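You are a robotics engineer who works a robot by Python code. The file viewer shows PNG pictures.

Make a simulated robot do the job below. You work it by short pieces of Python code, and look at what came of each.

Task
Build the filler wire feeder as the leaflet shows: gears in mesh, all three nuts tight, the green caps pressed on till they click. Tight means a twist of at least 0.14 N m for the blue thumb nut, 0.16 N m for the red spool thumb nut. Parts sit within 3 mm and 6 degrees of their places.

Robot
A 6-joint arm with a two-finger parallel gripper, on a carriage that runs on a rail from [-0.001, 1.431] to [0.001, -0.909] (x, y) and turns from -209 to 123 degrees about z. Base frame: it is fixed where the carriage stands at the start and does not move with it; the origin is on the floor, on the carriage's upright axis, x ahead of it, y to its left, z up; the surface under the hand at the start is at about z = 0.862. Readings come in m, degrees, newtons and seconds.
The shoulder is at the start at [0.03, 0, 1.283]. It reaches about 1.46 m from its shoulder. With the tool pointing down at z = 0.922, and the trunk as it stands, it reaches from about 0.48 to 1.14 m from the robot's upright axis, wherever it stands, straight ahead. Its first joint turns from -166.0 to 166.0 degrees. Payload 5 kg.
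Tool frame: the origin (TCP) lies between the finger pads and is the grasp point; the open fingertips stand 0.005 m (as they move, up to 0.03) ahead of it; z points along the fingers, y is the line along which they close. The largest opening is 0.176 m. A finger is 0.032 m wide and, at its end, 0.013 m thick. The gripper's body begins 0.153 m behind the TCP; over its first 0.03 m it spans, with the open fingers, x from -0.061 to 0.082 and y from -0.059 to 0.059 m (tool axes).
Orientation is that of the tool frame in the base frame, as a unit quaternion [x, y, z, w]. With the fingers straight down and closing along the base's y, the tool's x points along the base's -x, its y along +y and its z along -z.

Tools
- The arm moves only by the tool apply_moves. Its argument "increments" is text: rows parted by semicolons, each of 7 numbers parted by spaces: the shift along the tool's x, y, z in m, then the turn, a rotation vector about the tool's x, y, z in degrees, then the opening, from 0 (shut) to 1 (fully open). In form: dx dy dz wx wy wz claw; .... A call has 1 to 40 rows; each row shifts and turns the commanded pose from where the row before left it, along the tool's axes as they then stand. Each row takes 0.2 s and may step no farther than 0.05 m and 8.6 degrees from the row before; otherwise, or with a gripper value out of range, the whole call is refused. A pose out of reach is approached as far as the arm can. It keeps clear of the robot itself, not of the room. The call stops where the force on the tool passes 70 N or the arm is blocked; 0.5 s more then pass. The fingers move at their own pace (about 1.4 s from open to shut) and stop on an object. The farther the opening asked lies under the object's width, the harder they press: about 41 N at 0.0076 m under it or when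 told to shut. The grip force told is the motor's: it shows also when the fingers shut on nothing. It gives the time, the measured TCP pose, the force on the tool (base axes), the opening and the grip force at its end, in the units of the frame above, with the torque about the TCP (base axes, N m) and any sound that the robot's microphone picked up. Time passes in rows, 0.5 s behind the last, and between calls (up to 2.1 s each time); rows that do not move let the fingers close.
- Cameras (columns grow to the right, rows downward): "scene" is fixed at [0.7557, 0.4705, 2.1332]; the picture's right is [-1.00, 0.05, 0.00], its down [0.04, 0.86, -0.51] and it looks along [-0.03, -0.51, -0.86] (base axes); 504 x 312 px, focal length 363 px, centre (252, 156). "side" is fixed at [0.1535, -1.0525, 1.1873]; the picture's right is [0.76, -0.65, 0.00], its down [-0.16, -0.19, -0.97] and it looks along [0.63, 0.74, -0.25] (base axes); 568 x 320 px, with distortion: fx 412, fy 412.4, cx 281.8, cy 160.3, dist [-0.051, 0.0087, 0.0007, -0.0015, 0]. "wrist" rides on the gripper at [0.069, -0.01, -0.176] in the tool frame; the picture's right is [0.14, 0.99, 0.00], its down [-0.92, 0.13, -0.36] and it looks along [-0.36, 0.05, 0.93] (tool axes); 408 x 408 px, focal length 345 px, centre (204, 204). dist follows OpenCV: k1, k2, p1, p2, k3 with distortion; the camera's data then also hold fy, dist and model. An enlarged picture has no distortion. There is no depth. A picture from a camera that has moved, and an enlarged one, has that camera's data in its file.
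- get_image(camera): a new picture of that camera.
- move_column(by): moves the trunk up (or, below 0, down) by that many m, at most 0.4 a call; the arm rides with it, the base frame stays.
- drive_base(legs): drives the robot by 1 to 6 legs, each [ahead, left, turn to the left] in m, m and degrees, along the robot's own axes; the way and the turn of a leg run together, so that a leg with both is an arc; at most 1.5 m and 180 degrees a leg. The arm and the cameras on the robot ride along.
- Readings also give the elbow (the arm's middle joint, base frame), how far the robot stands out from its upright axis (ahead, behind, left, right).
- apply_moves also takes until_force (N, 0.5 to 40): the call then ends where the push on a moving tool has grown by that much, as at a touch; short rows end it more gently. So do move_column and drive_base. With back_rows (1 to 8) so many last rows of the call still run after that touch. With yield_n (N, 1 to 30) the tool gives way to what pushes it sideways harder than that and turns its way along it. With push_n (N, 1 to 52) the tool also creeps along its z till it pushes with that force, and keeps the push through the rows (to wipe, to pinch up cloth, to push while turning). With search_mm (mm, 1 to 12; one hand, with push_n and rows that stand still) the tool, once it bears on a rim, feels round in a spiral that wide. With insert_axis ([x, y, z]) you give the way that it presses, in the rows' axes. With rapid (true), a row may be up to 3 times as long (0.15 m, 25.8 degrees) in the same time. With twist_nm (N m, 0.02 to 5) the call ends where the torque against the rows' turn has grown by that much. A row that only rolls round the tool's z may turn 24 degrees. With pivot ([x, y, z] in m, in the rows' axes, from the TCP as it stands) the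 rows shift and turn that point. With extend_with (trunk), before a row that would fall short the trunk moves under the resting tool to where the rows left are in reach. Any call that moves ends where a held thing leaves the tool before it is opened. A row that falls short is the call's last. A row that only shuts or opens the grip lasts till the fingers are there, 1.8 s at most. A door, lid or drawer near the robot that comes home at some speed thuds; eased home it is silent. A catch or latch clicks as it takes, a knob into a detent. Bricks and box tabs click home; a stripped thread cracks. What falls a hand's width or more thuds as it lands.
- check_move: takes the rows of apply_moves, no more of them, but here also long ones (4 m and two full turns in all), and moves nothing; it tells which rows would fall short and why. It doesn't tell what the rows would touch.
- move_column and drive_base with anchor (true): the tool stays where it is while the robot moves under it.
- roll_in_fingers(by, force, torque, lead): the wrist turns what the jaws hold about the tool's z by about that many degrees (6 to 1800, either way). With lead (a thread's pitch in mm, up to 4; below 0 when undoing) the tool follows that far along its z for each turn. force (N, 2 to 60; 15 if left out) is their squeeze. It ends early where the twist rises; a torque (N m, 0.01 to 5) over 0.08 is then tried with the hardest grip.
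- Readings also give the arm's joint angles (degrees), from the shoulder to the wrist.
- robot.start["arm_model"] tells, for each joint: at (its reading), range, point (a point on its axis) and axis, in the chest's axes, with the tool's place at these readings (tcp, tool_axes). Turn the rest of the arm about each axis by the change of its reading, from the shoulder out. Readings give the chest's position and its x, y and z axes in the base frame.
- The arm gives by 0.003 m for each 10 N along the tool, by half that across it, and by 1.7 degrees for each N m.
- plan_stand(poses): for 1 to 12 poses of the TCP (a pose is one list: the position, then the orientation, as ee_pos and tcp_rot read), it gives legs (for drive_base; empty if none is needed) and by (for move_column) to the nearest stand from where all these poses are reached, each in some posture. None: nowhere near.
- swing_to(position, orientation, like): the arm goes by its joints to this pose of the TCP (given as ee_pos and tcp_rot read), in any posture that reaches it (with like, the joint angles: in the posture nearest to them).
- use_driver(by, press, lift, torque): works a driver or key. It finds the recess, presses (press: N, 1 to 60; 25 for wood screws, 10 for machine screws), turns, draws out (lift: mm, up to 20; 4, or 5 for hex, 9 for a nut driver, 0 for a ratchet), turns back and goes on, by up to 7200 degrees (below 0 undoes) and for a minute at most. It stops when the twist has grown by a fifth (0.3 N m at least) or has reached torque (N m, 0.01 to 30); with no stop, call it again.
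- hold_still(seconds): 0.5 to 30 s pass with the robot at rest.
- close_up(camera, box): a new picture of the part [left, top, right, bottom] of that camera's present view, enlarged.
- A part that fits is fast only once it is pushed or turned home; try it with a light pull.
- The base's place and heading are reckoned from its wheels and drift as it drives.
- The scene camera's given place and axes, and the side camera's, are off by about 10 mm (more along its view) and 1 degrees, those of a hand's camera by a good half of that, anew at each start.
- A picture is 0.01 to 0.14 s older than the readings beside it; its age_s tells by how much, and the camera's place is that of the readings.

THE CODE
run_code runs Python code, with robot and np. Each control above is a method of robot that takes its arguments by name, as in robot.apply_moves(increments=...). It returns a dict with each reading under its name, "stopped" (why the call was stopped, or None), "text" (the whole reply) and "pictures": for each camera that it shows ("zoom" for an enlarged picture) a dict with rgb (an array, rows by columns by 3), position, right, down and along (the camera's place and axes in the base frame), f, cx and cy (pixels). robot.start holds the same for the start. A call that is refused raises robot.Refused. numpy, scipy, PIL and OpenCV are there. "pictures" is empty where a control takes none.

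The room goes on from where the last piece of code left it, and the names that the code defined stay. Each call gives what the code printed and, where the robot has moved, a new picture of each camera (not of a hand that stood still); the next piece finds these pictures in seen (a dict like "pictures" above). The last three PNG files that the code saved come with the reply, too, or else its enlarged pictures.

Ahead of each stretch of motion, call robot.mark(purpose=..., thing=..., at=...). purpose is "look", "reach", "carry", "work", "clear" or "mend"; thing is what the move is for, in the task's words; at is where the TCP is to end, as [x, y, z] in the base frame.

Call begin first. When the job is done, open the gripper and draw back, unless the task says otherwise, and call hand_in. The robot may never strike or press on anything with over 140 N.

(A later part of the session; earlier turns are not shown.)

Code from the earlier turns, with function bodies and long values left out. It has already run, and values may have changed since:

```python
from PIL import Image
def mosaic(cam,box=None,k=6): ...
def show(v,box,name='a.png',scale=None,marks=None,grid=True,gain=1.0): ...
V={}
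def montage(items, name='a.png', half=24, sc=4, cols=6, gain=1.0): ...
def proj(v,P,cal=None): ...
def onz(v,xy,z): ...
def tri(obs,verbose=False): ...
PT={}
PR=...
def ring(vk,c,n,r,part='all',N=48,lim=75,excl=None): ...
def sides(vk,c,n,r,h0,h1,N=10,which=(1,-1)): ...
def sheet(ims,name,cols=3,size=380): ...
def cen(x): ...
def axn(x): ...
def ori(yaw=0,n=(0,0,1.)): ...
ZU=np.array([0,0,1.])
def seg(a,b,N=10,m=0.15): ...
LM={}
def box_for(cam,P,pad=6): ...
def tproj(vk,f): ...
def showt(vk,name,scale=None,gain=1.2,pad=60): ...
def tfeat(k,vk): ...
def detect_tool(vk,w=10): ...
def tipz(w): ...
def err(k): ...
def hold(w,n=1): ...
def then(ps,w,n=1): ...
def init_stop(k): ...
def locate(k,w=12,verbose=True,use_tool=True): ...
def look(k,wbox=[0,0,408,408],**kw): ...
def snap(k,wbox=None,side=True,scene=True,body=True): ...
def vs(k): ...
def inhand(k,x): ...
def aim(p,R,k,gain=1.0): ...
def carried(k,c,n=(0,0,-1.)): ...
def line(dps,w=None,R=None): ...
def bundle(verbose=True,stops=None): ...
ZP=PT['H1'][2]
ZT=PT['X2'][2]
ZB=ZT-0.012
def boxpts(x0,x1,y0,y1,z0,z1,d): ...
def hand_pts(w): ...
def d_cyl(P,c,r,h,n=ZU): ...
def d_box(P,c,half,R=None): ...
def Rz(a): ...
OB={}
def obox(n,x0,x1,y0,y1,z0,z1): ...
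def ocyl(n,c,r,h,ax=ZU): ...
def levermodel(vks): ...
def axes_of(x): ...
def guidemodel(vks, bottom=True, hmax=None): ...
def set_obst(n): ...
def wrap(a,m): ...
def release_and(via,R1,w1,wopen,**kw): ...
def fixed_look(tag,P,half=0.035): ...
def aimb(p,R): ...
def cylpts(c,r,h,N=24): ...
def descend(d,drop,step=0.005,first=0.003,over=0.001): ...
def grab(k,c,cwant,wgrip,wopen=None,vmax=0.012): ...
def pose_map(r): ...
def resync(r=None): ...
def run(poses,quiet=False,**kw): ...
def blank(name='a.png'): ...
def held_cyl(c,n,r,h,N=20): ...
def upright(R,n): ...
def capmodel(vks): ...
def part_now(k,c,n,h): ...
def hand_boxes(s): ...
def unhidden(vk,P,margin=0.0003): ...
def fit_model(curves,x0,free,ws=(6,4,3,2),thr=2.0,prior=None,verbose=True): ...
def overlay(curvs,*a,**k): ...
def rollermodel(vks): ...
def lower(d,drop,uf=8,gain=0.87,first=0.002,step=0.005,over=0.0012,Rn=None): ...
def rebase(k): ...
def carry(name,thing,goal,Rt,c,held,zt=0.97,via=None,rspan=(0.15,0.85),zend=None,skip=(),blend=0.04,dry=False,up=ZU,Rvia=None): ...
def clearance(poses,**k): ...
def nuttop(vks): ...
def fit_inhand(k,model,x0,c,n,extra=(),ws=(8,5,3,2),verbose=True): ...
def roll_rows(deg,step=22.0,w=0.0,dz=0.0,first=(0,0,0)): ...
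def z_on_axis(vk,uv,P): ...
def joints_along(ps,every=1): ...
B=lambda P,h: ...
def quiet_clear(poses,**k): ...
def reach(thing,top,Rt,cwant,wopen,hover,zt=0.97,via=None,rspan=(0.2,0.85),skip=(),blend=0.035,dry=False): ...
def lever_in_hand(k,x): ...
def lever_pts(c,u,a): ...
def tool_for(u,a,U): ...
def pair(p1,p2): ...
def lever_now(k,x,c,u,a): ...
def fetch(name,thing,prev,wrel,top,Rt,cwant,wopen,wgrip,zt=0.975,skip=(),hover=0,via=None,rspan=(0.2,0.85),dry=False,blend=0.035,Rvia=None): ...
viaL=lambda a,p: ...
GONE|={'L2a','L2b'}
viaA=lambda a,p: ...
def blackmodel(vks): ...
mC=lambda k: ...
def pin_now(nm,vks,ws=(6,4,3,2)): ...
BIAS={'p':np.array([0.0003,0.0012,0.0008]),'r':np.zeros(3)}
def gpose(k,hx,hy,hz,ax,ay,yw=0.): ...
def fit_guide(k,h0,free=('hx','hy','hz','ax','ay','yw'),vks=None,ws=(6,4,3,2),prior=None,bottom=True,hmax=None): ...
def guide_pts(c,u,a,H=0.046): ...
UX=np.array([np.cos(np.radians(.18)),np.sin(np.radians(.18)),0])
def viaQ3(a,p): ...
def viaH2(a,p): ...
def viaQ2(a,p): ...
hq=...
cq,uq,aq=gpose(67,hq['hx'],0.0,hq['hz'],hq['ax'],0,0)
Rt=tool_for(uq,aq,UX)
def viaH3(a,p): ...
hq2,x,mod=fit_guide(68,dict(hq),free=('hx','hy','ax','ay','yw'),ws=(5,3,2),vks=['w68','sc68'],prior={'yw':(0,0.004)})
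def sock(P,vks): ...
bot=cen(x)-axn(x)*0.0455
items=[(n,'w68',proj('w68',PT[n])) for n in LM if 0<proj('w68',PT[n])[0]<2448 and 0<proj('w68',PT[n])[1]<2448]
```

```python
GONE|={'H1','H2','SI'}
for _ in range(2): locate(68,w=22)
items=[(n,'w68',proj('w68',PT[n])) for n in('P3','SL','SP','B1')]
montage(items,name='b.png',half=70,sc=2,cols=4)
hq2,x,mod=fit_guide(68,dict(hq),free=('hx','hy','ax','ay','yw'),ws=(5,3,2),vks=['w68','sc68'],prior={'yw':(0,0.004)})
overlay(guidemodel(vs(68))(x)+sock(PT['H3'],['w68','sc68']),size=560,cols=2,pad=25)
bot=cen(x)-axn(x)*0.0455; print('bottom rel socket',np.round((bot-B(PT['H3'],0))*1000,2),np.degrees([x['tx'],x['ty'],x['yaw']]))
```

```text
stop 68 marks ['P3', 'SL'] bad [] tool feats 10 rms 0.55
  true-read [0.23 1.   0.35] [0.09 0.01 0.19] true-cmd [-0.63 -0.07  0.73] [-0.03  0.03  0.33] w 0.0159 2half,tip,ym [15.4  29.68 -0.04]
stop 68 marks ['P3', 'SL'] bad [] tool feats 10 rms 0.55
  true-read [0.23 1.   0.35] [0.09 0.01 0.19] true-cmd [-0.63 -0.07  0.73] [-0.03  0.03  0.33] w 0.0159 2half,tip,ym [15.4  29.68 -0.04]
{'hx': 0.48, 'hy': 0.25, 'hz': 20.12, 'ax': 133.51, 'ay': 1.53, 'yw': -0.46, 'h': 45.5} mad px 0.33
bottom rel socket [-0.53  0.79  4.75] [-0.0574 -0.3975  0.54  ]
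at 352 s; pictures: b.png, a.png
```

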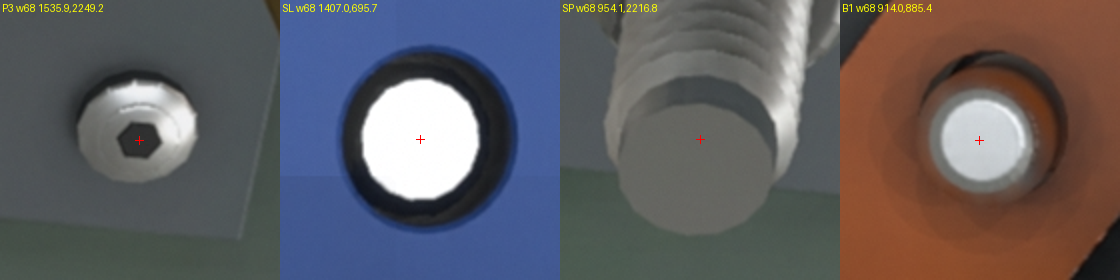

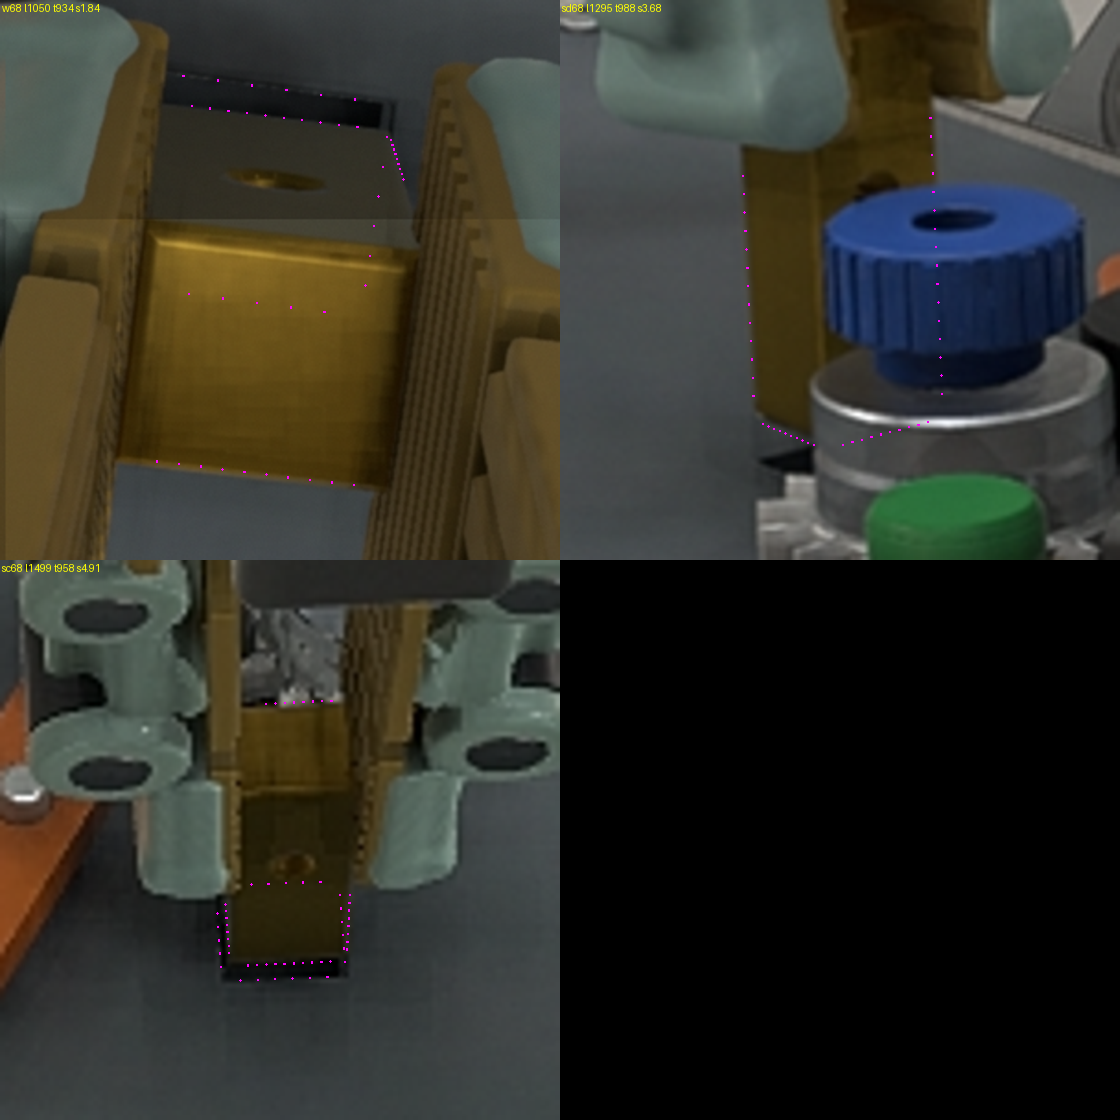

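```python
robot.mark(purpose='carry',thing='third brass guide',at=[0.680,-0.2428,ZP+0.056])
r=lower([0.0006,-0.0008],0.0048+0.011,uf=7,first=0.0018,step=0.003)
GONE|={'SP','H3'}
look(69)
hq3,x,mod=fit_guide(69,dict(hq2),free=('hx','hy','ax','ay','yw'),ws=(4,3,2),bottom=False,hmax=0.032,vks=['w69','sc69'],prior={'yw':(0,0.004)}); overlay(guidemodel(vs(69),False,0.034)(x),size=560,cols=2,pad=40)
bot=cen(x)-axn(x)*0.0455; print('bottom rel socket',np.round((bot-B(PT['H3'],0))*1000,2),np.degrees([x['tx'],x['ty'],x['yaw']]))
```

```text
clearance mm (row): {}
stopped: stopped in row 7: the force on the tool changed by as much as was asked; the commanded pose now lies on the row's line, as far along as the tool got | time_s: 353.8 | ee_pos: [0.6793, -0.2431, 0.9195] | tcp_rot: [0.708, -0.704, 0.046, 0.042] | force: [-0.6, 0.3, 0.5] | wrist_torque: [0.01, 0.13, -0.03] | width: 0.0159 | grasp_force: 40.5 | joint angles: [-11.0, 34.1, 0.0, 118.2, -14.6, 29.5, -66.5] | chest [0.0001, -0.3276, 1.1331]
   >> joints allow a turn about the tool's z of: [240.0, -100.0] / stopped in row 7: the force on the tool changed by as much as was asked; the commanded pose now lies on the row's line, as far along as the tool got
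   meas-cmd mm [-0.81 -1.25  0.  ] deg [ 0.05 -0.3   0.16]
stop 69 marks ['P3', 'SL', 'B1'] bad [] tool feats 10 rms 0.58
  true-read [ 0.46  0.22 -0.17] [ 0.01 -0.28  0.14] true-cmd [-1.23 -0.16 -0.19] [ 0.06 -0.58  0.31] w 0.0159 2half,tip,ym [15.42 29.63 -0.07]
{'hx': 0.5, 'hy': 0.96, 'hz': 20.12, 'ax': 135.78, 'ay': 0.5, 'yw': -0.24, 'h': 45.5} mad px 0.14
bottom rel socket [-0.67  0.19 -9.57] [-0.6051 -0.6158  0.5065]
at 354 s; pictures: scene, wrist, side, a.png
```

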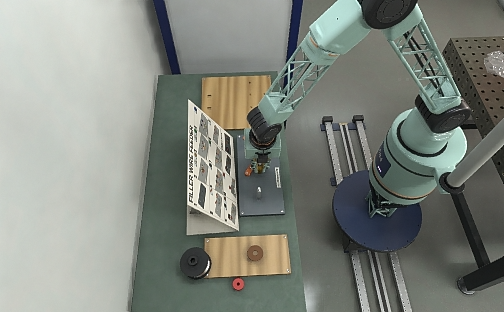

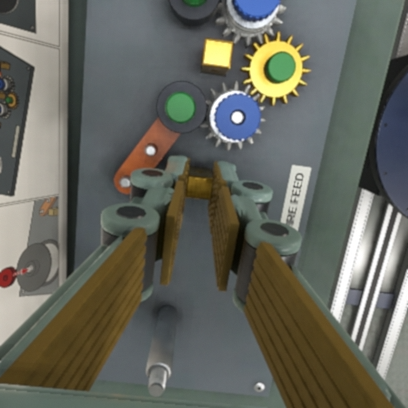

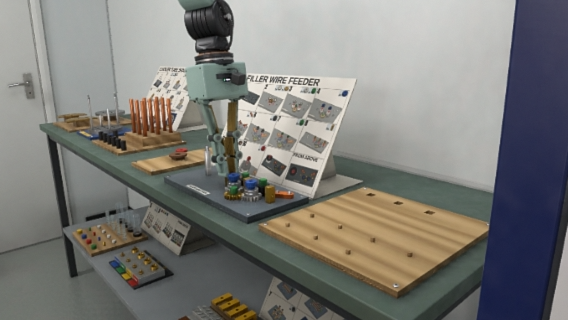

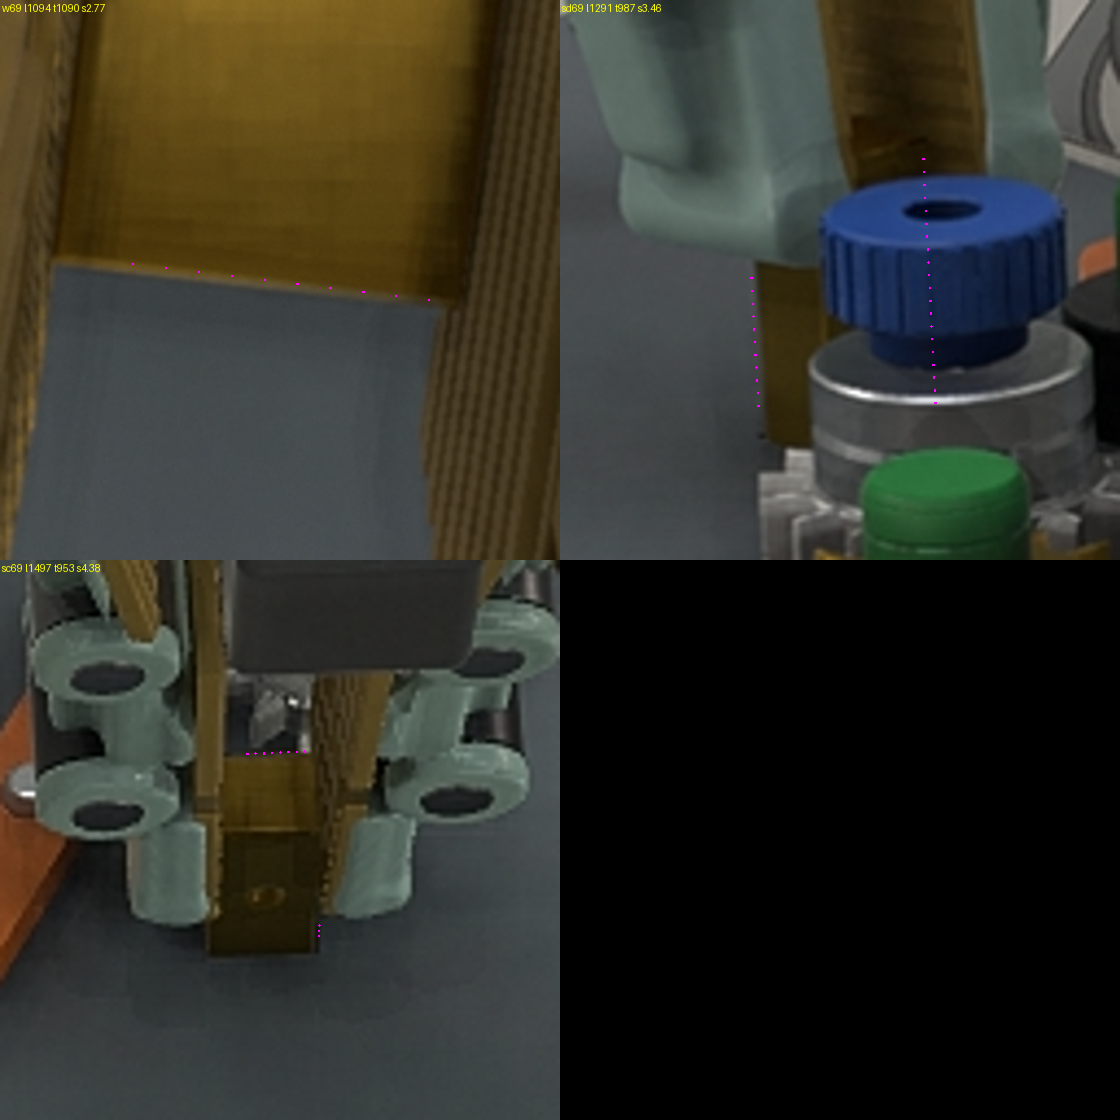

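```python
OB['Q2']=('b',B(PT['H3'],0.018),np.array([.008,.007,.018]),None)
V['scL']=mosaic('scene',[168,228,298,300]); V['sdL']=mosaic('side',[120,132,240,180])
show(V['scL'],[168*6,228*6,298*6,300*6],'a.png',gain=1.5); show(V['sdL'],[120*6,132*6,240*6,180*6],'b.png',gain=1.5)
uv=proj('w69',PT['SP']); a=show(V['w69'],[uv[0]-200,uv[1]-520,uv[0]+200,uv[1]+120],None,scale=1.3)
uv=proj('sd0',PT['SP']); b=show(V['sd0'],[uv[0]-60,uv[1]-20,uv[0]+60,uv[1]+220],None,scale=3.5)
W=Image.new('RGB',(960,840)); W.paste(a,(0,0)); W.paste(b,(530,0)); W.save('c.png')
print(PR.get('BW'),PR.get('RN'),OB['tray2'],PT['U1'],PT['U2'])
```

```text
{'sc0': (1531, 1518), 'sd0': (1066, 925)} {'sc0': (1429, 1703), 'sd0': (1088, 896)} ('b', array([0.743 , 0.0865, 0.8535]), array([0.147 , 0.0675, 0.006 ]), None) [0.6046 0.0264 0.8617] [0.6045 0.1465 0.8617]
at 354 s; pictures: a.png, b.png, c.png
```

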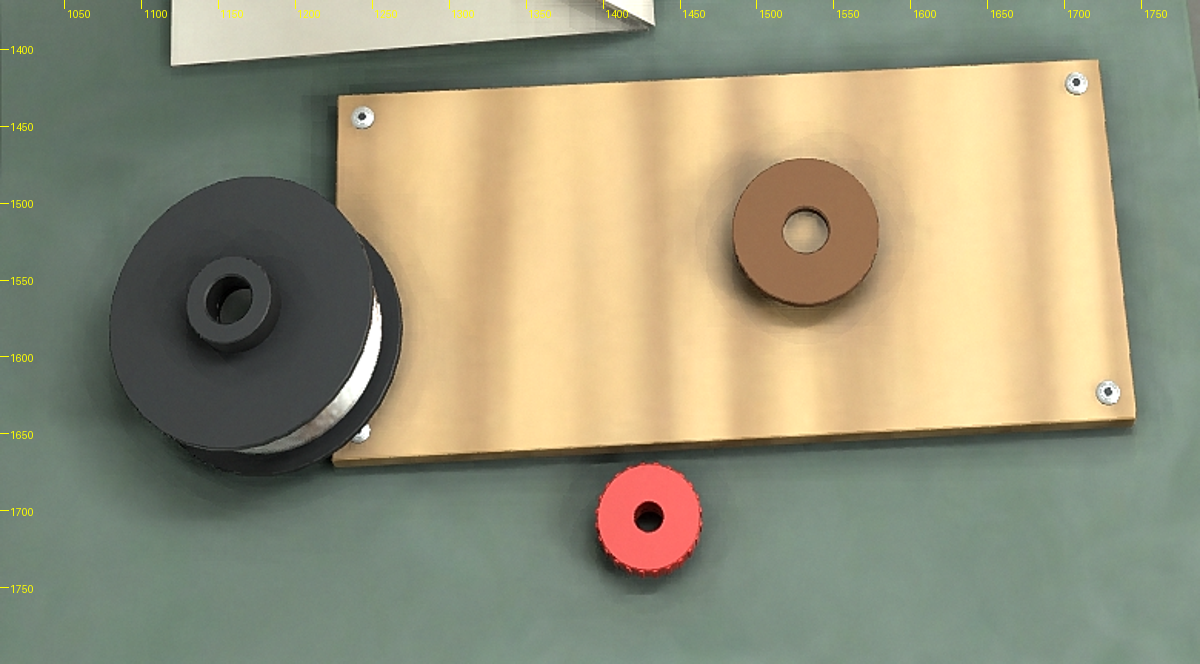

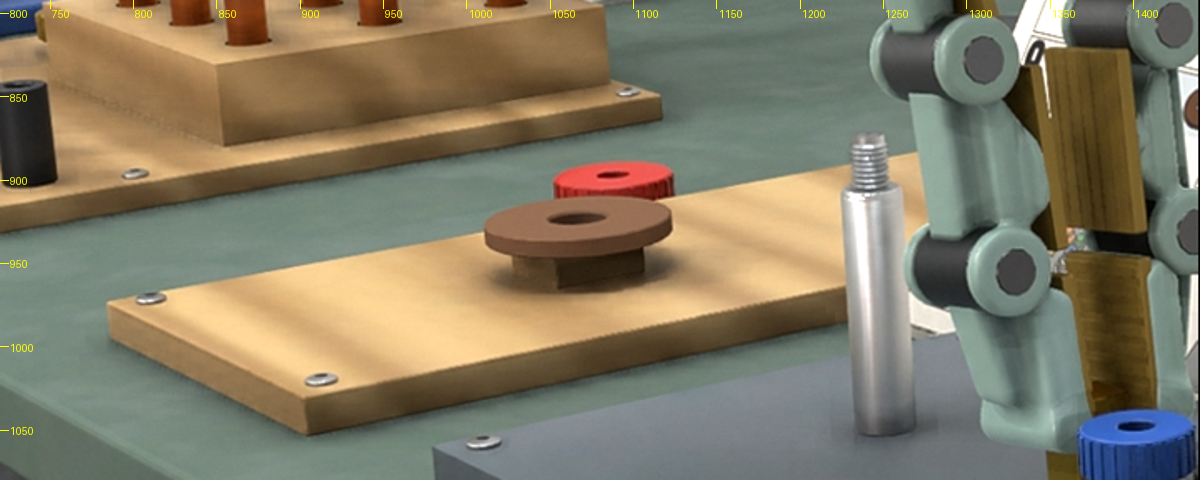

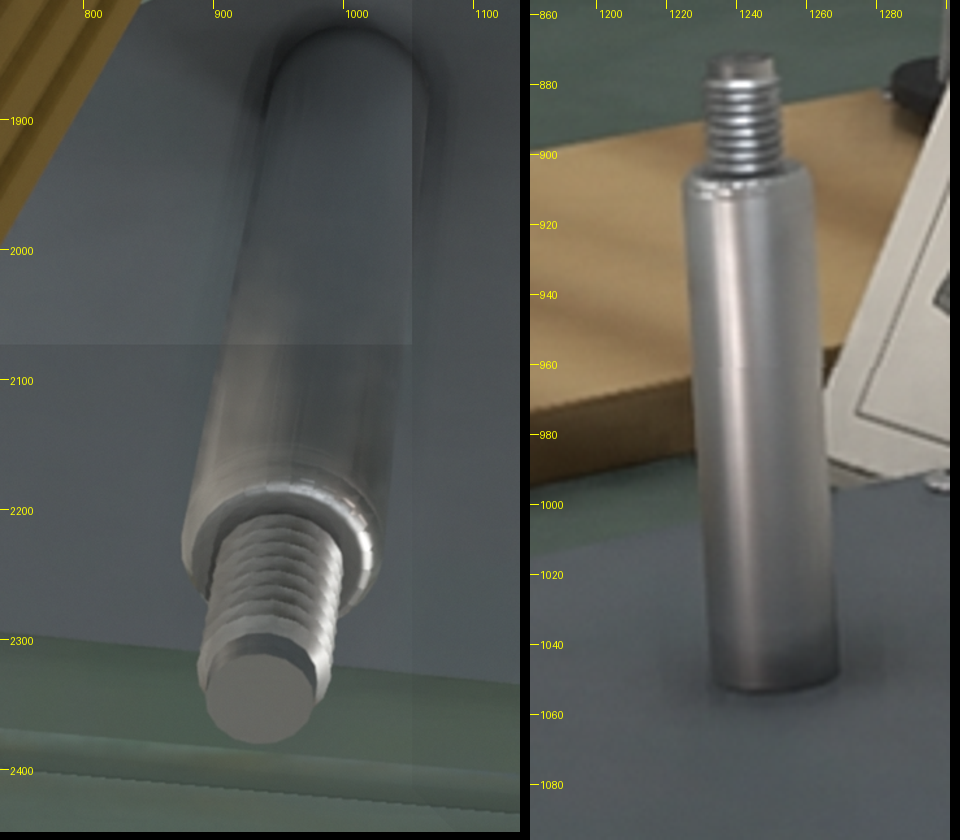

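```python
print(tri({'scL':(1531.5,1517),'sdL':(1066,922.5)}) if True else '')
```

```text
[0.7145 0.0845 0.8776]
at 354 s; pictures: none, as the robot has not moved
```

```python
def washmodel(vks):
    def f(x):
        c=cen(x); n=axn(x); out=[]
        for vk in vks:
            out.append(ring(vk,c,n,x['r'],'far',lim=88)); out.append(ring(vk,c,n,x['rh'],'near',lim=80))
            if V[vk].cam!='scene': out.append(ring(vk,c,n,x['r'],'near',lim=70))
            out.append(ring(vk,c-n*x['h'],n,x['r'],'near',lim=80))
        return out
    return f
xW=fit_model(washmodel(['scL','sdL']),dict(x=.7145,y=.0845,z=.8776,r=.0285,rh=.009,h=.005,tx=0,ty=0),['x','y','z','r','rh','h'],ws=(5,3,2))
ims=overlay(washmodel(['scL','sdL'])(xW),name=None)
def spmodel(x):
    c=np.array([x['x'],x['y'],ZP]); out=[]
    for vk in('sd0','sc0'): out.append(sides(vk,c,ZU,x['r'],0.003,0.06,20)); out.append(ring(vk,c,ZU,x['r'],'near',lim=60))
    for vk in('w68','w69'):
        out.append(ring(vk,c+ZU*x['ht'],ZU,x['rt'],'all')); out.append(sides(vk,c,ZU,x['r'],0.035,0.06,20)); out.append(ring(vk,c,ZU,x['r'],'near',lim=60))
    out.append(ring('sd0',c+ZU*x['ht'],ZU,x['rt'],'far',lim=70))
    return out
xS=fit_model(spmodel,dict(x=.6898,y=-.133,r=.008,ht=.0784,rt=.0043),['x','y','r','ht','rt'],ws=(8,5,3,2))
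ims+=overlay(spmodel(xS),name=None); sheet(ims,'a.png',3,380)
print(tri({'scL':(1430,1703.5),'sdL':(1088,896.5)},True))
```

```text
{'x': 714.58, 'y': 83.94, 'z': 877.59, 'r': 27.43, 'rh': 9.06, 'h': 5.59, 'tx': 0.0, 'ty': 0.0} mad px 0.35
{'x': 689.95, 'y': -133.49, 'r': 8.06, 'ht': 75.08, 'rt': 9.86} mad px 0.23
[0.7775 0.1834 0.8637] {'scL': array([-0.1, -0.1]), 'sdL': array([-0.1,  0. ])}
[0.7775 0.1834 0.8637]
at 354 s; pictures: a.png
```

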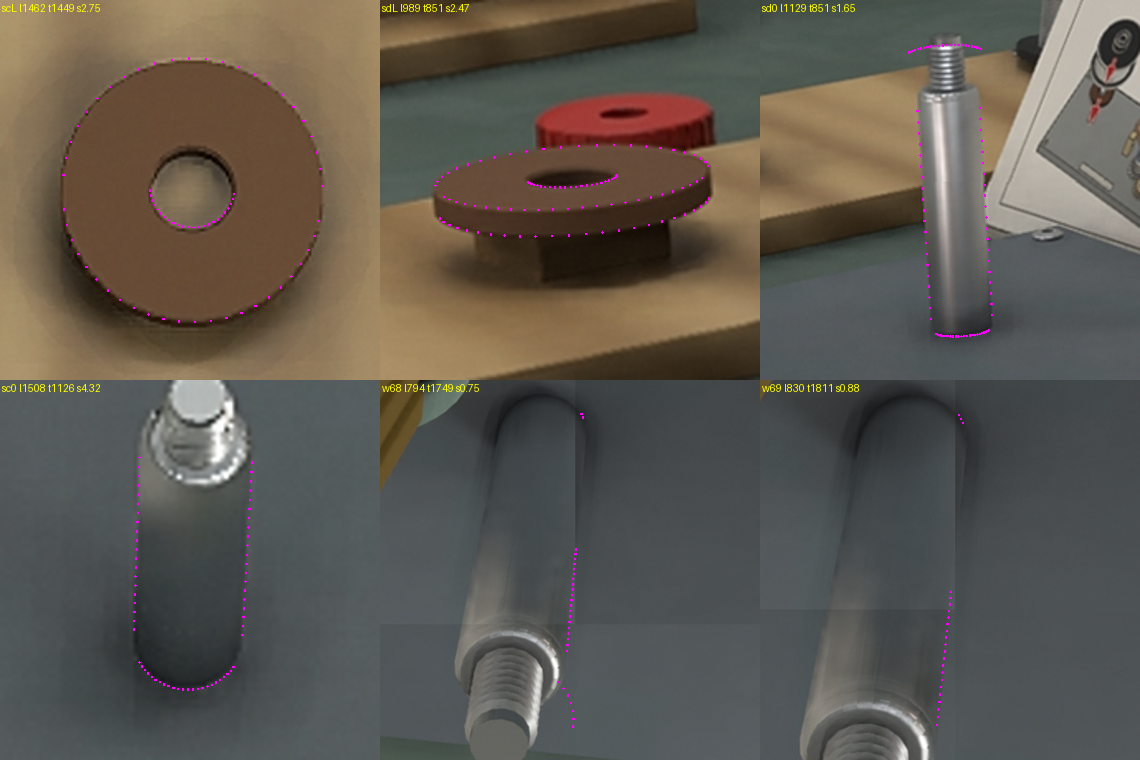

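```python
_unh=unhidden
def unhidden(vk,P,margin=0.0003):
    return np.ones(len(P),bool) if NOMASK[0] else _unh(vk,P,margin)
NOMASK=[True]
uv=proj('w69',PT['SP']); t69=(round(uv[0]-200)+262/1.3,round(uv[1]-520)+698/1.3)
print(tri({'w68':(951.8,2231.6),'w69':t69,'sd0':(1241.3,873.5),'sc0':(1553.6,1130.2)},True))
xS=fit_model(spmodel,dict(x=.6899,y=-.1335,r=.008,ht=.0792,rt=.0041),['x','y','ht','rt'],ws=(4,3,2))
overlay(spmodel(xS)); NOMASK[0]=False
def spoolmodel(vks):
    def f(x):
        n=axn(x); c=cen(x); out=[]   # c: centre of the hub's top
        for vk in vks:
            out.append(ring(vk,c,n,x['rh'],'all')); out.append(ring(vk,c,n,x['rb'],'far',lim=85))
            out.append(ring(vk,c-n*x['h1'],n,x['r'],'far',lim=115,N=96))
            out.append(ring(vk,c-n*(x['h1']+0.003),n,x['r'],'near',lim=35))
            out.append(ring(vk,c-n*x['h2'],n,x['r'],'near',lim=70,N=96))
        return out
    return f
sc=1200/780
def px(a,b): return (1008+a/sc,1368+b/sc)
for z in(0.9,0.91,0.92): print(z,onz('scL',px(229,299),z),onz('scL',px(243,313),z-0.016))
```

```text
[ 0.6897 -0.1334  0.9432] {'w68': array([2.1, 0.2]), 'w69': array([-2.3, -0.4]), 'sd0': array([-1.4, -0.3]), 'sc0': array([ 0.8, -0.2])}
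[ 0.6897 -0.1334  0.9432]
{'x': 689.85, 'y': -133.43, 'r': 8.0, 'ht': 79.41, 'rt': 4.22} mad px 0.36
0.9 [0.9287 0.1069 0.9   ] [0.9257 0.1077 0.884 ]
0.91 [0.9273 0.1098 0.91  ] [0.9243 0.1105 0.894 ]
0.92 [0.9258 0.1127 0.92  ] [0.9228 0.1134 0.904 ]
at 354 s; pictures: a.png
```

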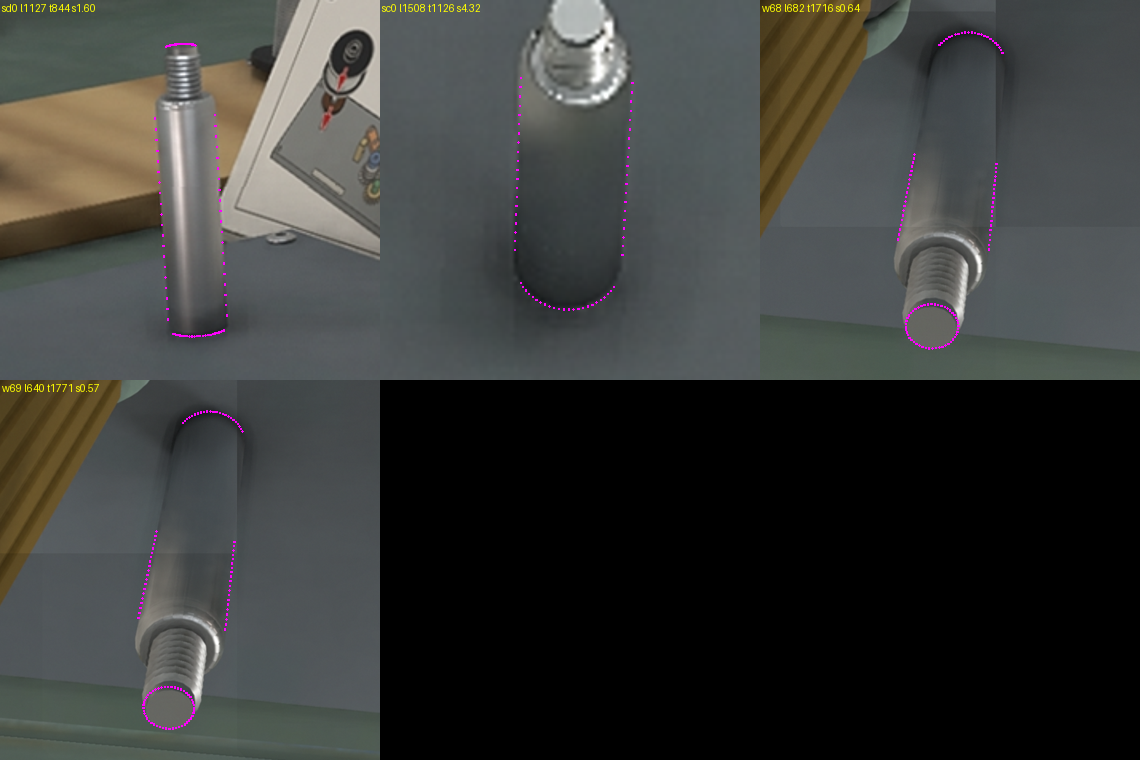

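```python
PT['SP']=np.array([xS['x'],xS['y'],ZP+xS['ht']]); print(LM['SP'],OB['SP']); LM['SP']=(LM['SP'][0],0.0042)+tuple(LM['SP'][2:])
print('tray far edge',onz('scL',px(338,96),ZT),onz('scL',px(333,458),ZT),'screw',onz('scL',px(359,432),0.8617),onz('scL',px(362,117),0.8617))
def with_z(x):
    x=dict(x); n=axn(x); x['z']=ZB+x['r']*np.hypot(n[0],n[1])+x['h2']*n[2]; return x
sm=spoolmodel(['scL'])
x0=dict(x=.9268,y=.111,z=.913,tx=np.radians(9.3),ty=0,r=.05,rb=.015,rh=.0088,h1=.016,h2=.058)
xP=with_z(fit_model(lambda x:sm(with_z(x)),x0,['x','y','tx','ty','r','rb','rh','h1','h2'],ws=(14,10,6,4,3),thr=0.8))
print(xP); overlay(sm(xP),size=900,gain=2.2)
n_=axn(xP); b_=cen(xP)-n_*xP['h2']
for y in(0.08,0.11,0.145): print('underside at tray edge',y,b_[2]-(n_[0]*(0.890-b_[0])+n_[1]*(y-b_[1]))/n_[2])
```

```text
('tip', 0.0038) ('c', array([ 0.6898, -0.1336,  0.9419]), 0.008, 0.078, array([0., 0., 1.]))
tray far edge [0.8948 0.0172 0.8595] [0.8939 0.156  0.8595] screw [0.8842 0.1475 0.8617] [0.885  0.0269 0.8617]
{'x': 926.64, 'y': 111.14, 'z': 913.0, 'tx': 9.23, 'ty': 0.21, 'r': 49.74, 'rb': 15.92, 'rh': 8.85, 'h1': 13.25, 'h2': 58.46} mad px 0.19
{'x': np.float64(0.9266437028633503), 'y': np.float64(0.11113784978560948), 'z': np.float64(0.913135400549827), 'tx': np.float64(0.1610344666427253), 'ty': np.float64(0.0035864859173106753), 'r': np.float64(0.04973838609379014), 'rb': np.float64(0.015919551725011825), 'rh': np.float64(0.008849984231573975), 'h1': np.float64(0.013246051845392848), 'h2': np.float64(0.05845793155373271)}
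underside at tray edge 0.08 0.8599749696346773
underside at tray edge 0.11 0.8598673745958303
underside at tray edge 0.145 0.8597418470505086
at 354 s; pictures: a.png
```

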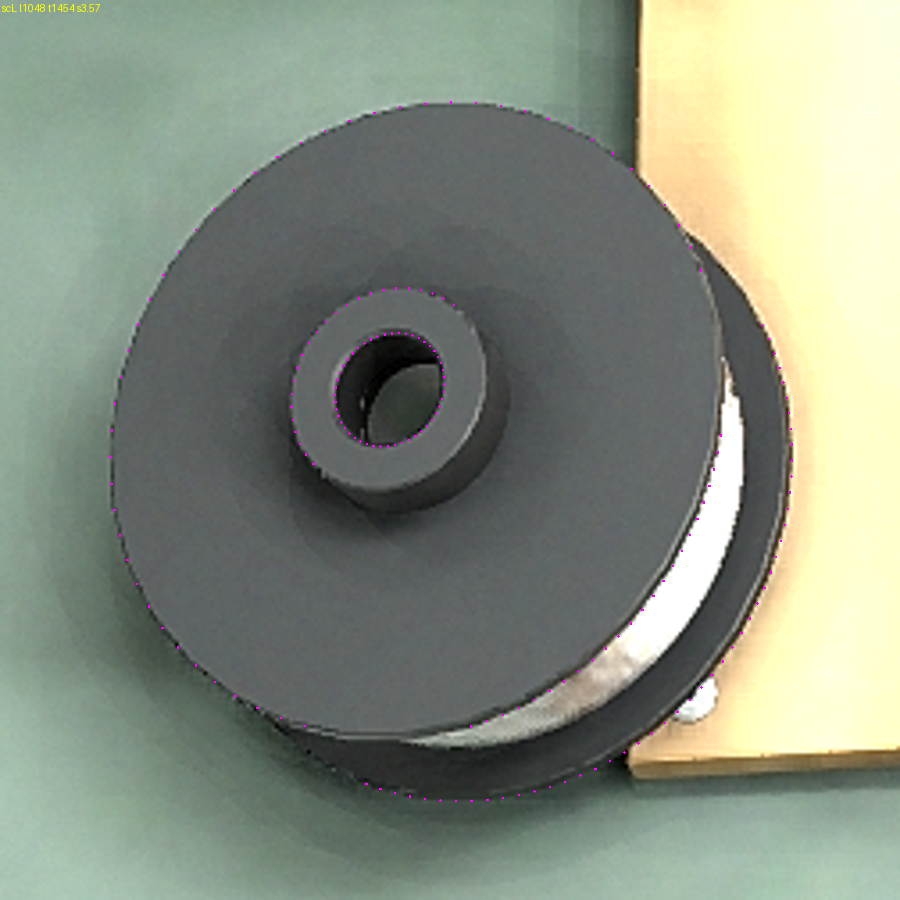

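```python
ocyl('SP',PT['SP'],0.008,0.0794); ocyl('BW',cen(xW),0.0275,0.006); obox('block',0.7146-.02,0.7146+.02,0.084-.02,0.084+.02,ZT,0.8716)
nP=axn(xP); ocyl('SPOOL',cen(xP)-nP*xP['h1'],0.05,xP['h2']-xP['h1'],nP); ocyl('HUB',cen(xP),0.016,0.014,nP)
RNc=np.array([0.7775,0.1834,0.8637]); ocyl('RN',RNc,0.0205,0.016); obox('tray2',0.596,0.8945,0.017,0.156,ZB,ZT)
GONE.discard('SP')
print([round(tipz(w),4) for w in(0.032,0.04,0.055,0.062,0.07)])
CWw=np.array([0,0,tipz(0.055)-0.008])
def viaW(a,p): return [[a[0],a[1],0.995],[0.70,-0.10,1.0],[p[0],p[1],0.965],p]
fetch('BW','brake washer','third brass guide',0.024,cen(xW),ori(0),CWw,0.07,0,zt=0.995,hover=0.013,skip=('Q2',),rspan=(0.15,0.8),via=viaW,dry=True,blend=0.04)
```

```text
[np.float64(0.0306), np.float64(0.0309), np.float64(0.0311), np.float64(0.0309), np.float64(0.0306)]
rows 20
  clearance mm (row): {'finger-BW': (7.9, 21)}
  joints end [-31.1  42.2  99.   -0.   38.7  31.1   0. ] min|q5| 29.5 max step [2.2 2.1 2.1 1.5 3.5 8.6] max err 0.0 q7 range [-69.  31.]
  clearance mm (row): {'finger-BW': (7.5, 1), 'finger-tray2': (10.6, 1)}
at 354 s; pictures: none, as the robot has not moved
```

```python
r=fetch('BW','brake washer','third brass guide',0.024,cen(xW),ori(0),CWw,0.07,0,zt=0.995,hover=0.013,skip=('Q2',),rspan=(0.15,0.8),via=viaW,blend=0.04)
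look(70)
x=fit_model(washmodel(['w70']),dict(xW,h=0.006),['x','y'],ws=(20,12,6,3,2)); overlay(washmodel(vs(70))(x)); print(inhand(70,x))
```

```text
rows 20
  clearance mm (row): {'finger-BW': (7.9, 21)}
  joints end [-31.1  42.2  99.   -0.   38.7  31.1   0. ] min|q5| 29.5 max step [2.2 2.1 2.1 1.5 3.5 8.6] max err 0.0 q7 range [-69.  31.]
  clearance mm (row): {'finger-BW': (7.5, 1), 'finger-tray2': (10.6, 1)}
stopped: None | time_s: 358.7 | ee_pos: [0.7142, 0.0833, 0.9107] | tcp_rot: [0.001, 1.0, -0.002, 0.001] | force: [0.2, 0.1, 0.8] | wrist_torque: [0.02, 0.0, -0.01] | width: 0.07 | grasp_force: 0.2 | joint angles: [-31.1, 42.1, 0.0, 99.4, -0.3, 38.5, 31.5] | chest [0.0001, -0.3276, 1.1331]
   >> joints allow a turn about the tool's z of: [140.0, -200.0]
   meas-cmd mm [ 0.2  -2.21 -1.44] deg [-0.23 -0.11 -0.11]
stop 70 marks ['U2'] bad [] tool feats 12 rms 0.64
  true-read [-1.41  0.64  1.13] [ 0.01  0.05 -0.02] true-cmd [-2.09 -0.7  -0.34] [-0.22 -0.06 -0.13] w 0.07 2half,tip,ym [70.79 30.61  0.01]
{'x': 714.36, 'y': 84.71, 'z': 877.59, 'r': 27.43, 'rh': 9.06, 'h': 6.0, 'tx': 0.0, 'ty': 0.0} mad px 0.61
  in hand: centre mm [-1.53  0.9  34.24] axis off deg [-0.06 -0.22]
(array([-0.0015,  0.0009,  0.0342]), array([-0.0011, -0.0038, -1.    ]))
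at 359 s; pictures: scene, wrist, side, a.png
```

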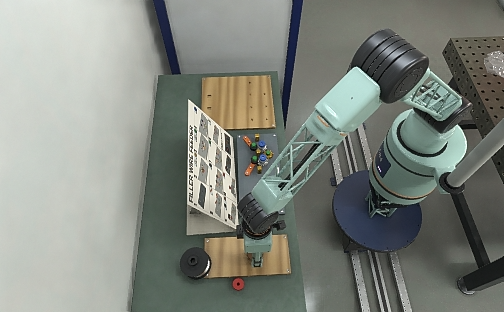

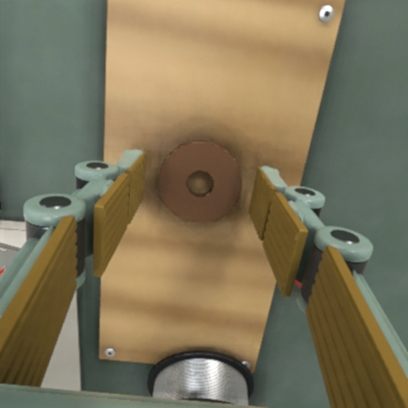

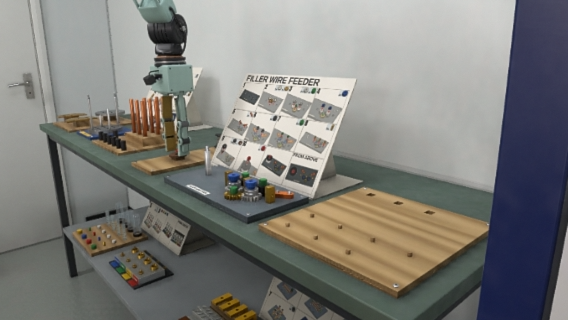

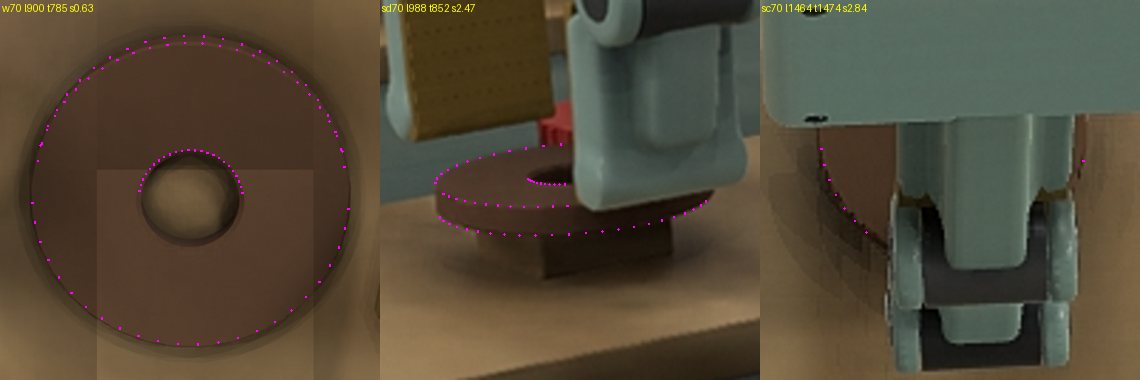

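```python
x=fit_model(washmodel(['w70','sd70']),dict(x),['x','y','z','r','rh','h'],ws=(5,3,2)); cw,nw=inhand(70,x); xW=x
ps,pg=grab(70,cw,CWw,0.0,0.063)
clearance(ps,skip=('BW',))
robot.mark(purpose='reach',thing='brake washer',at=[float(v) for v in ps[-1][0]])
r=run(pg)
look(71)
x=fit_model(washmodel(['w71','sd71']),xW,['x','y','z','tx','ty'],ws=(10,6,3,2)); overlay(washmodel(vs(71))(x),size=560,cols=2); cw,nw=inhand(71,x)
```

```text
{'x': 714.44, 'y': 84.66, 'z': 877.47, 'r': 27.72, 'rh': 9.1, 'h': 5.33, 'tx': 0.0, 'ty': 0.0} mad px 0.44
  in hand: centre mm [-1.61  0.86 34.36] axis off deg [-0.06 -0.22]
  clearance mm (row): {'finger-block': (10.0, 3), 'finger-tray2': (10.5, 3)}
stopped: None | time_s: 360.5 | ee_pos: [0.7148, 0.0837, 0.8992] | tcp_rot: [0.001, 1.0, -0.001, 0.001] | force: [0.4, 0.2, -0.2] | wrist_torque: [0.0, 0.01, -0.02] | width: 0.0554 | grasp_force: 39.9 | joint angles: [-31.0, 43.0, 0.0, 99.3, -0.2, 37.7, 31.4] | chest [0.0001, -0.3276, 1.1331]
   >> mean force: [0.01, 0.06, 0.05] / joints allow a turn about the tool's z of: [140.0, -200.0]
   meas-cmd mm [-0.82 -2.62 -1.66] deg [-0.11 -0.11 -0.11]
stop 71 marks ['U2'] bad [] tool feats 12 rms 0.45
  true-read [0.46 0.77 0.37] [-0.03  0.04 -0.  ] true-cmd [-1.24 -0.98 -1.31] [-0.14 -0.07 -0.12] w 0.0554 2half,tip,ym [54.59 31.17  0.01]
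{'x': 714.42, 'y': 84.47, 'z': 877.84, 'r': 27.72, 'rh': 9.1, 'h': 5.33, 'tx': -1.0, 'ty': 0.34} mad px 0.4
  in hand: centre mm [ 0.87  0.05 21.73] axis off deg [0.93 0.19]
at 361 s; pictures: scene, wrist, side, a.png
```

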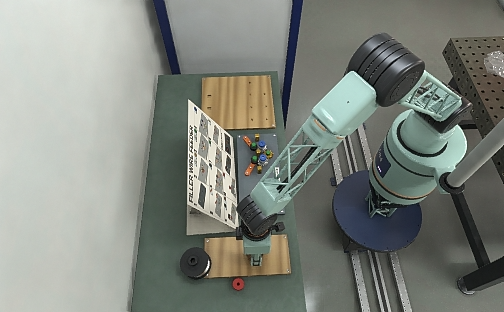

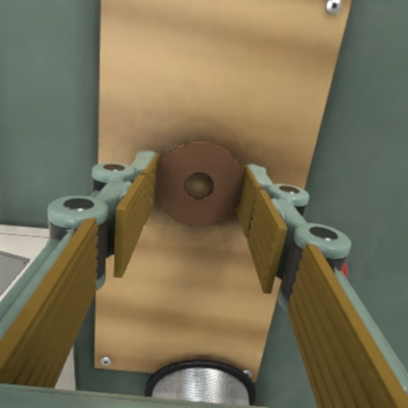

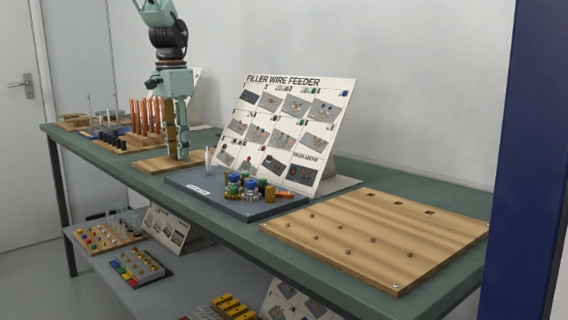

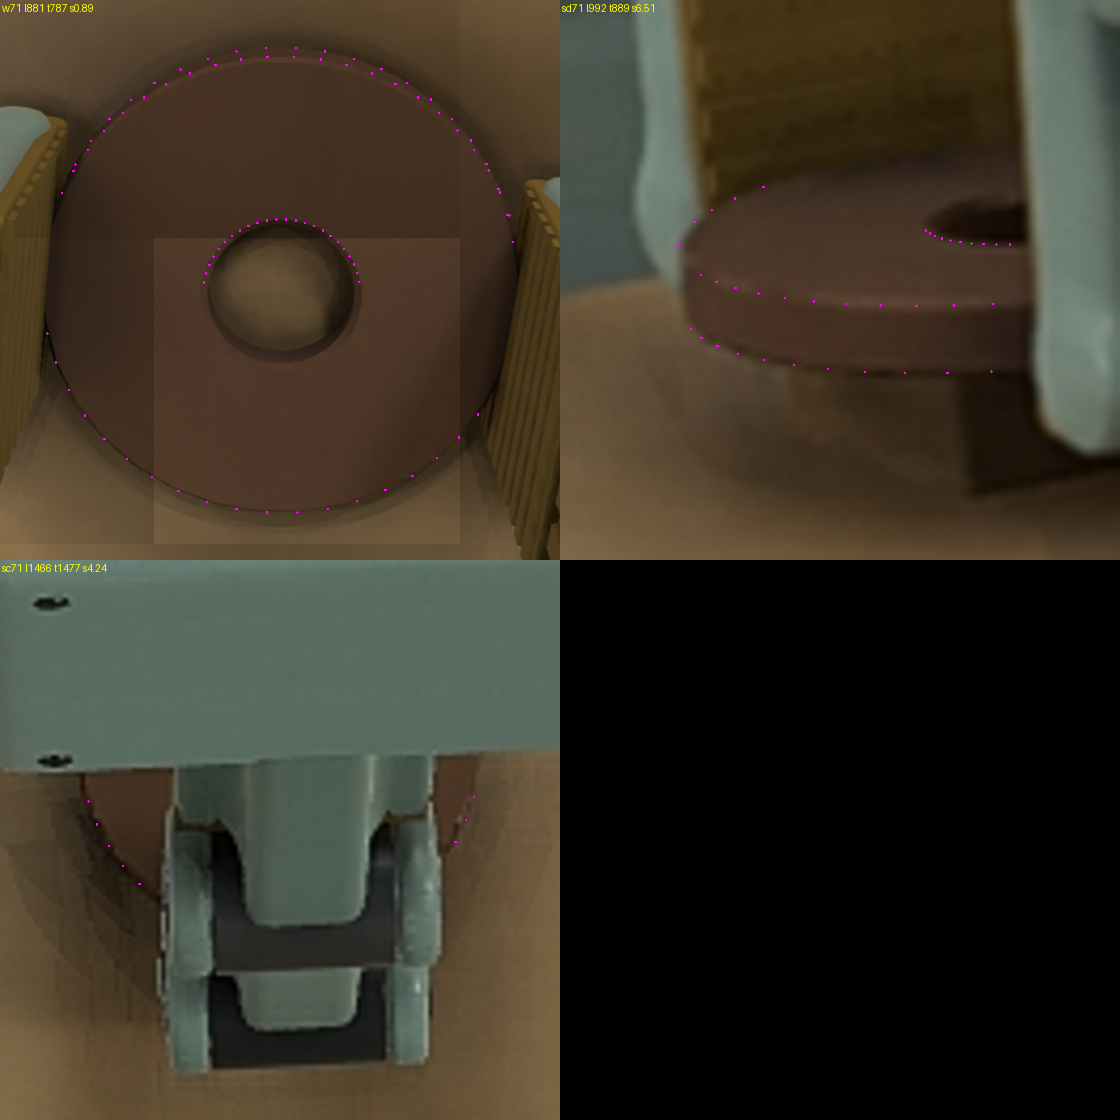

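```python
nw=np.array([0.006,0,-1.]); nw/=np.linalg.norm(nw)
Rt=upright(ori(0),nw); BIAS['p']=np.array([-0.0007,-0.0003,0.0008])
r=carry('BW','brake washer',B(PT['SP'],0.0794+0.004+0.006),Rt,cw,held_cyl(cw,nw,0.0277,0.006),via=lambda a,p:[[a[0],a[1],0.96],[0.70,-0.03,0.998],[p[0],p[1],0.998],p],skip=('block',),zend=ZP+0.032,blend=0.03)
look(72)
x=fit_model(washmodel(['w72','sd72']),dict(x,**carried(72,cw,nw)),['x','y','z','tx','ty'],ws=(8,5,3,2)); inhand(72,x)
overlay(washmodel(vs(72))(x)+[ring(vk,PT['SP'],ZU,0.0042) for vk in vs(72)],size=560,cols=2)
print('rel spindle',np.round((cen(x)-PT['SP'])*1000,2))
```

```text
rows 14
  clearance mm (row): {'finger-tray2': (10.7, 1)}
  joints end [-16.3  31.7 112.5   0.2  36.1  16.2   0. ] min|q5| 36.1 max step [2.6 2.2 2.6 0.2 1.8 2.6] max err 0.0 q7 range [16. 31.]
stopped: None | time_s: 363.7 | ee_pos: [0.6909, -0.1328, 0.973] | tcp_rot: [0.001, 1.0, -0.002, -0.003] | force: [-0.2, -0.6, -1.3] | wrist_torque: [-0.04, 0.0, 0.0] | width: 0.0554 | grasp_force: 39.9 | joint angles: [-16.5, 31.8, 0.0, 112.6, -0.4, 36.0, 16.9] | chest [0.0001, -0.3275, 1.1331]
   >> joints allow a turn about the tool's z of: [150.0, -190.0]
   meas-cmd mm [ 0.23 -0.49 -0.8 ] deg [-0.23  0.   -0.11]
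stop 72 marks ['P3', 'SP', 'B1', 'B2'] bad [('SP', [1.1, -3.0])] tool feats 12 rms 0.92
  true-read [ 0.08 -0.13 -0.5 ] [-0.11 -0.03  0.07] true-cmd [-0.57  0.25 -1.32] [-0.34 -0.04 -0.04] w 0.0554 2half,tip,ym [54.57 31.25 -0.03]
{'x': 690.03, 'y': -133.04, 'z': 950.59, 'r': 27.72, 'rh': 9.1, 'h': 5.33, 'tx': -0.61, 'ty': 0.75} mad px 0.37
  in hand: centre mm [ 0.83  0.02 21.92] axis off deg [0.92 0.41]
rel spindle [0.19 0.4  7.68]
at 364 s; pictures: scene, wrist, side, a.png
```

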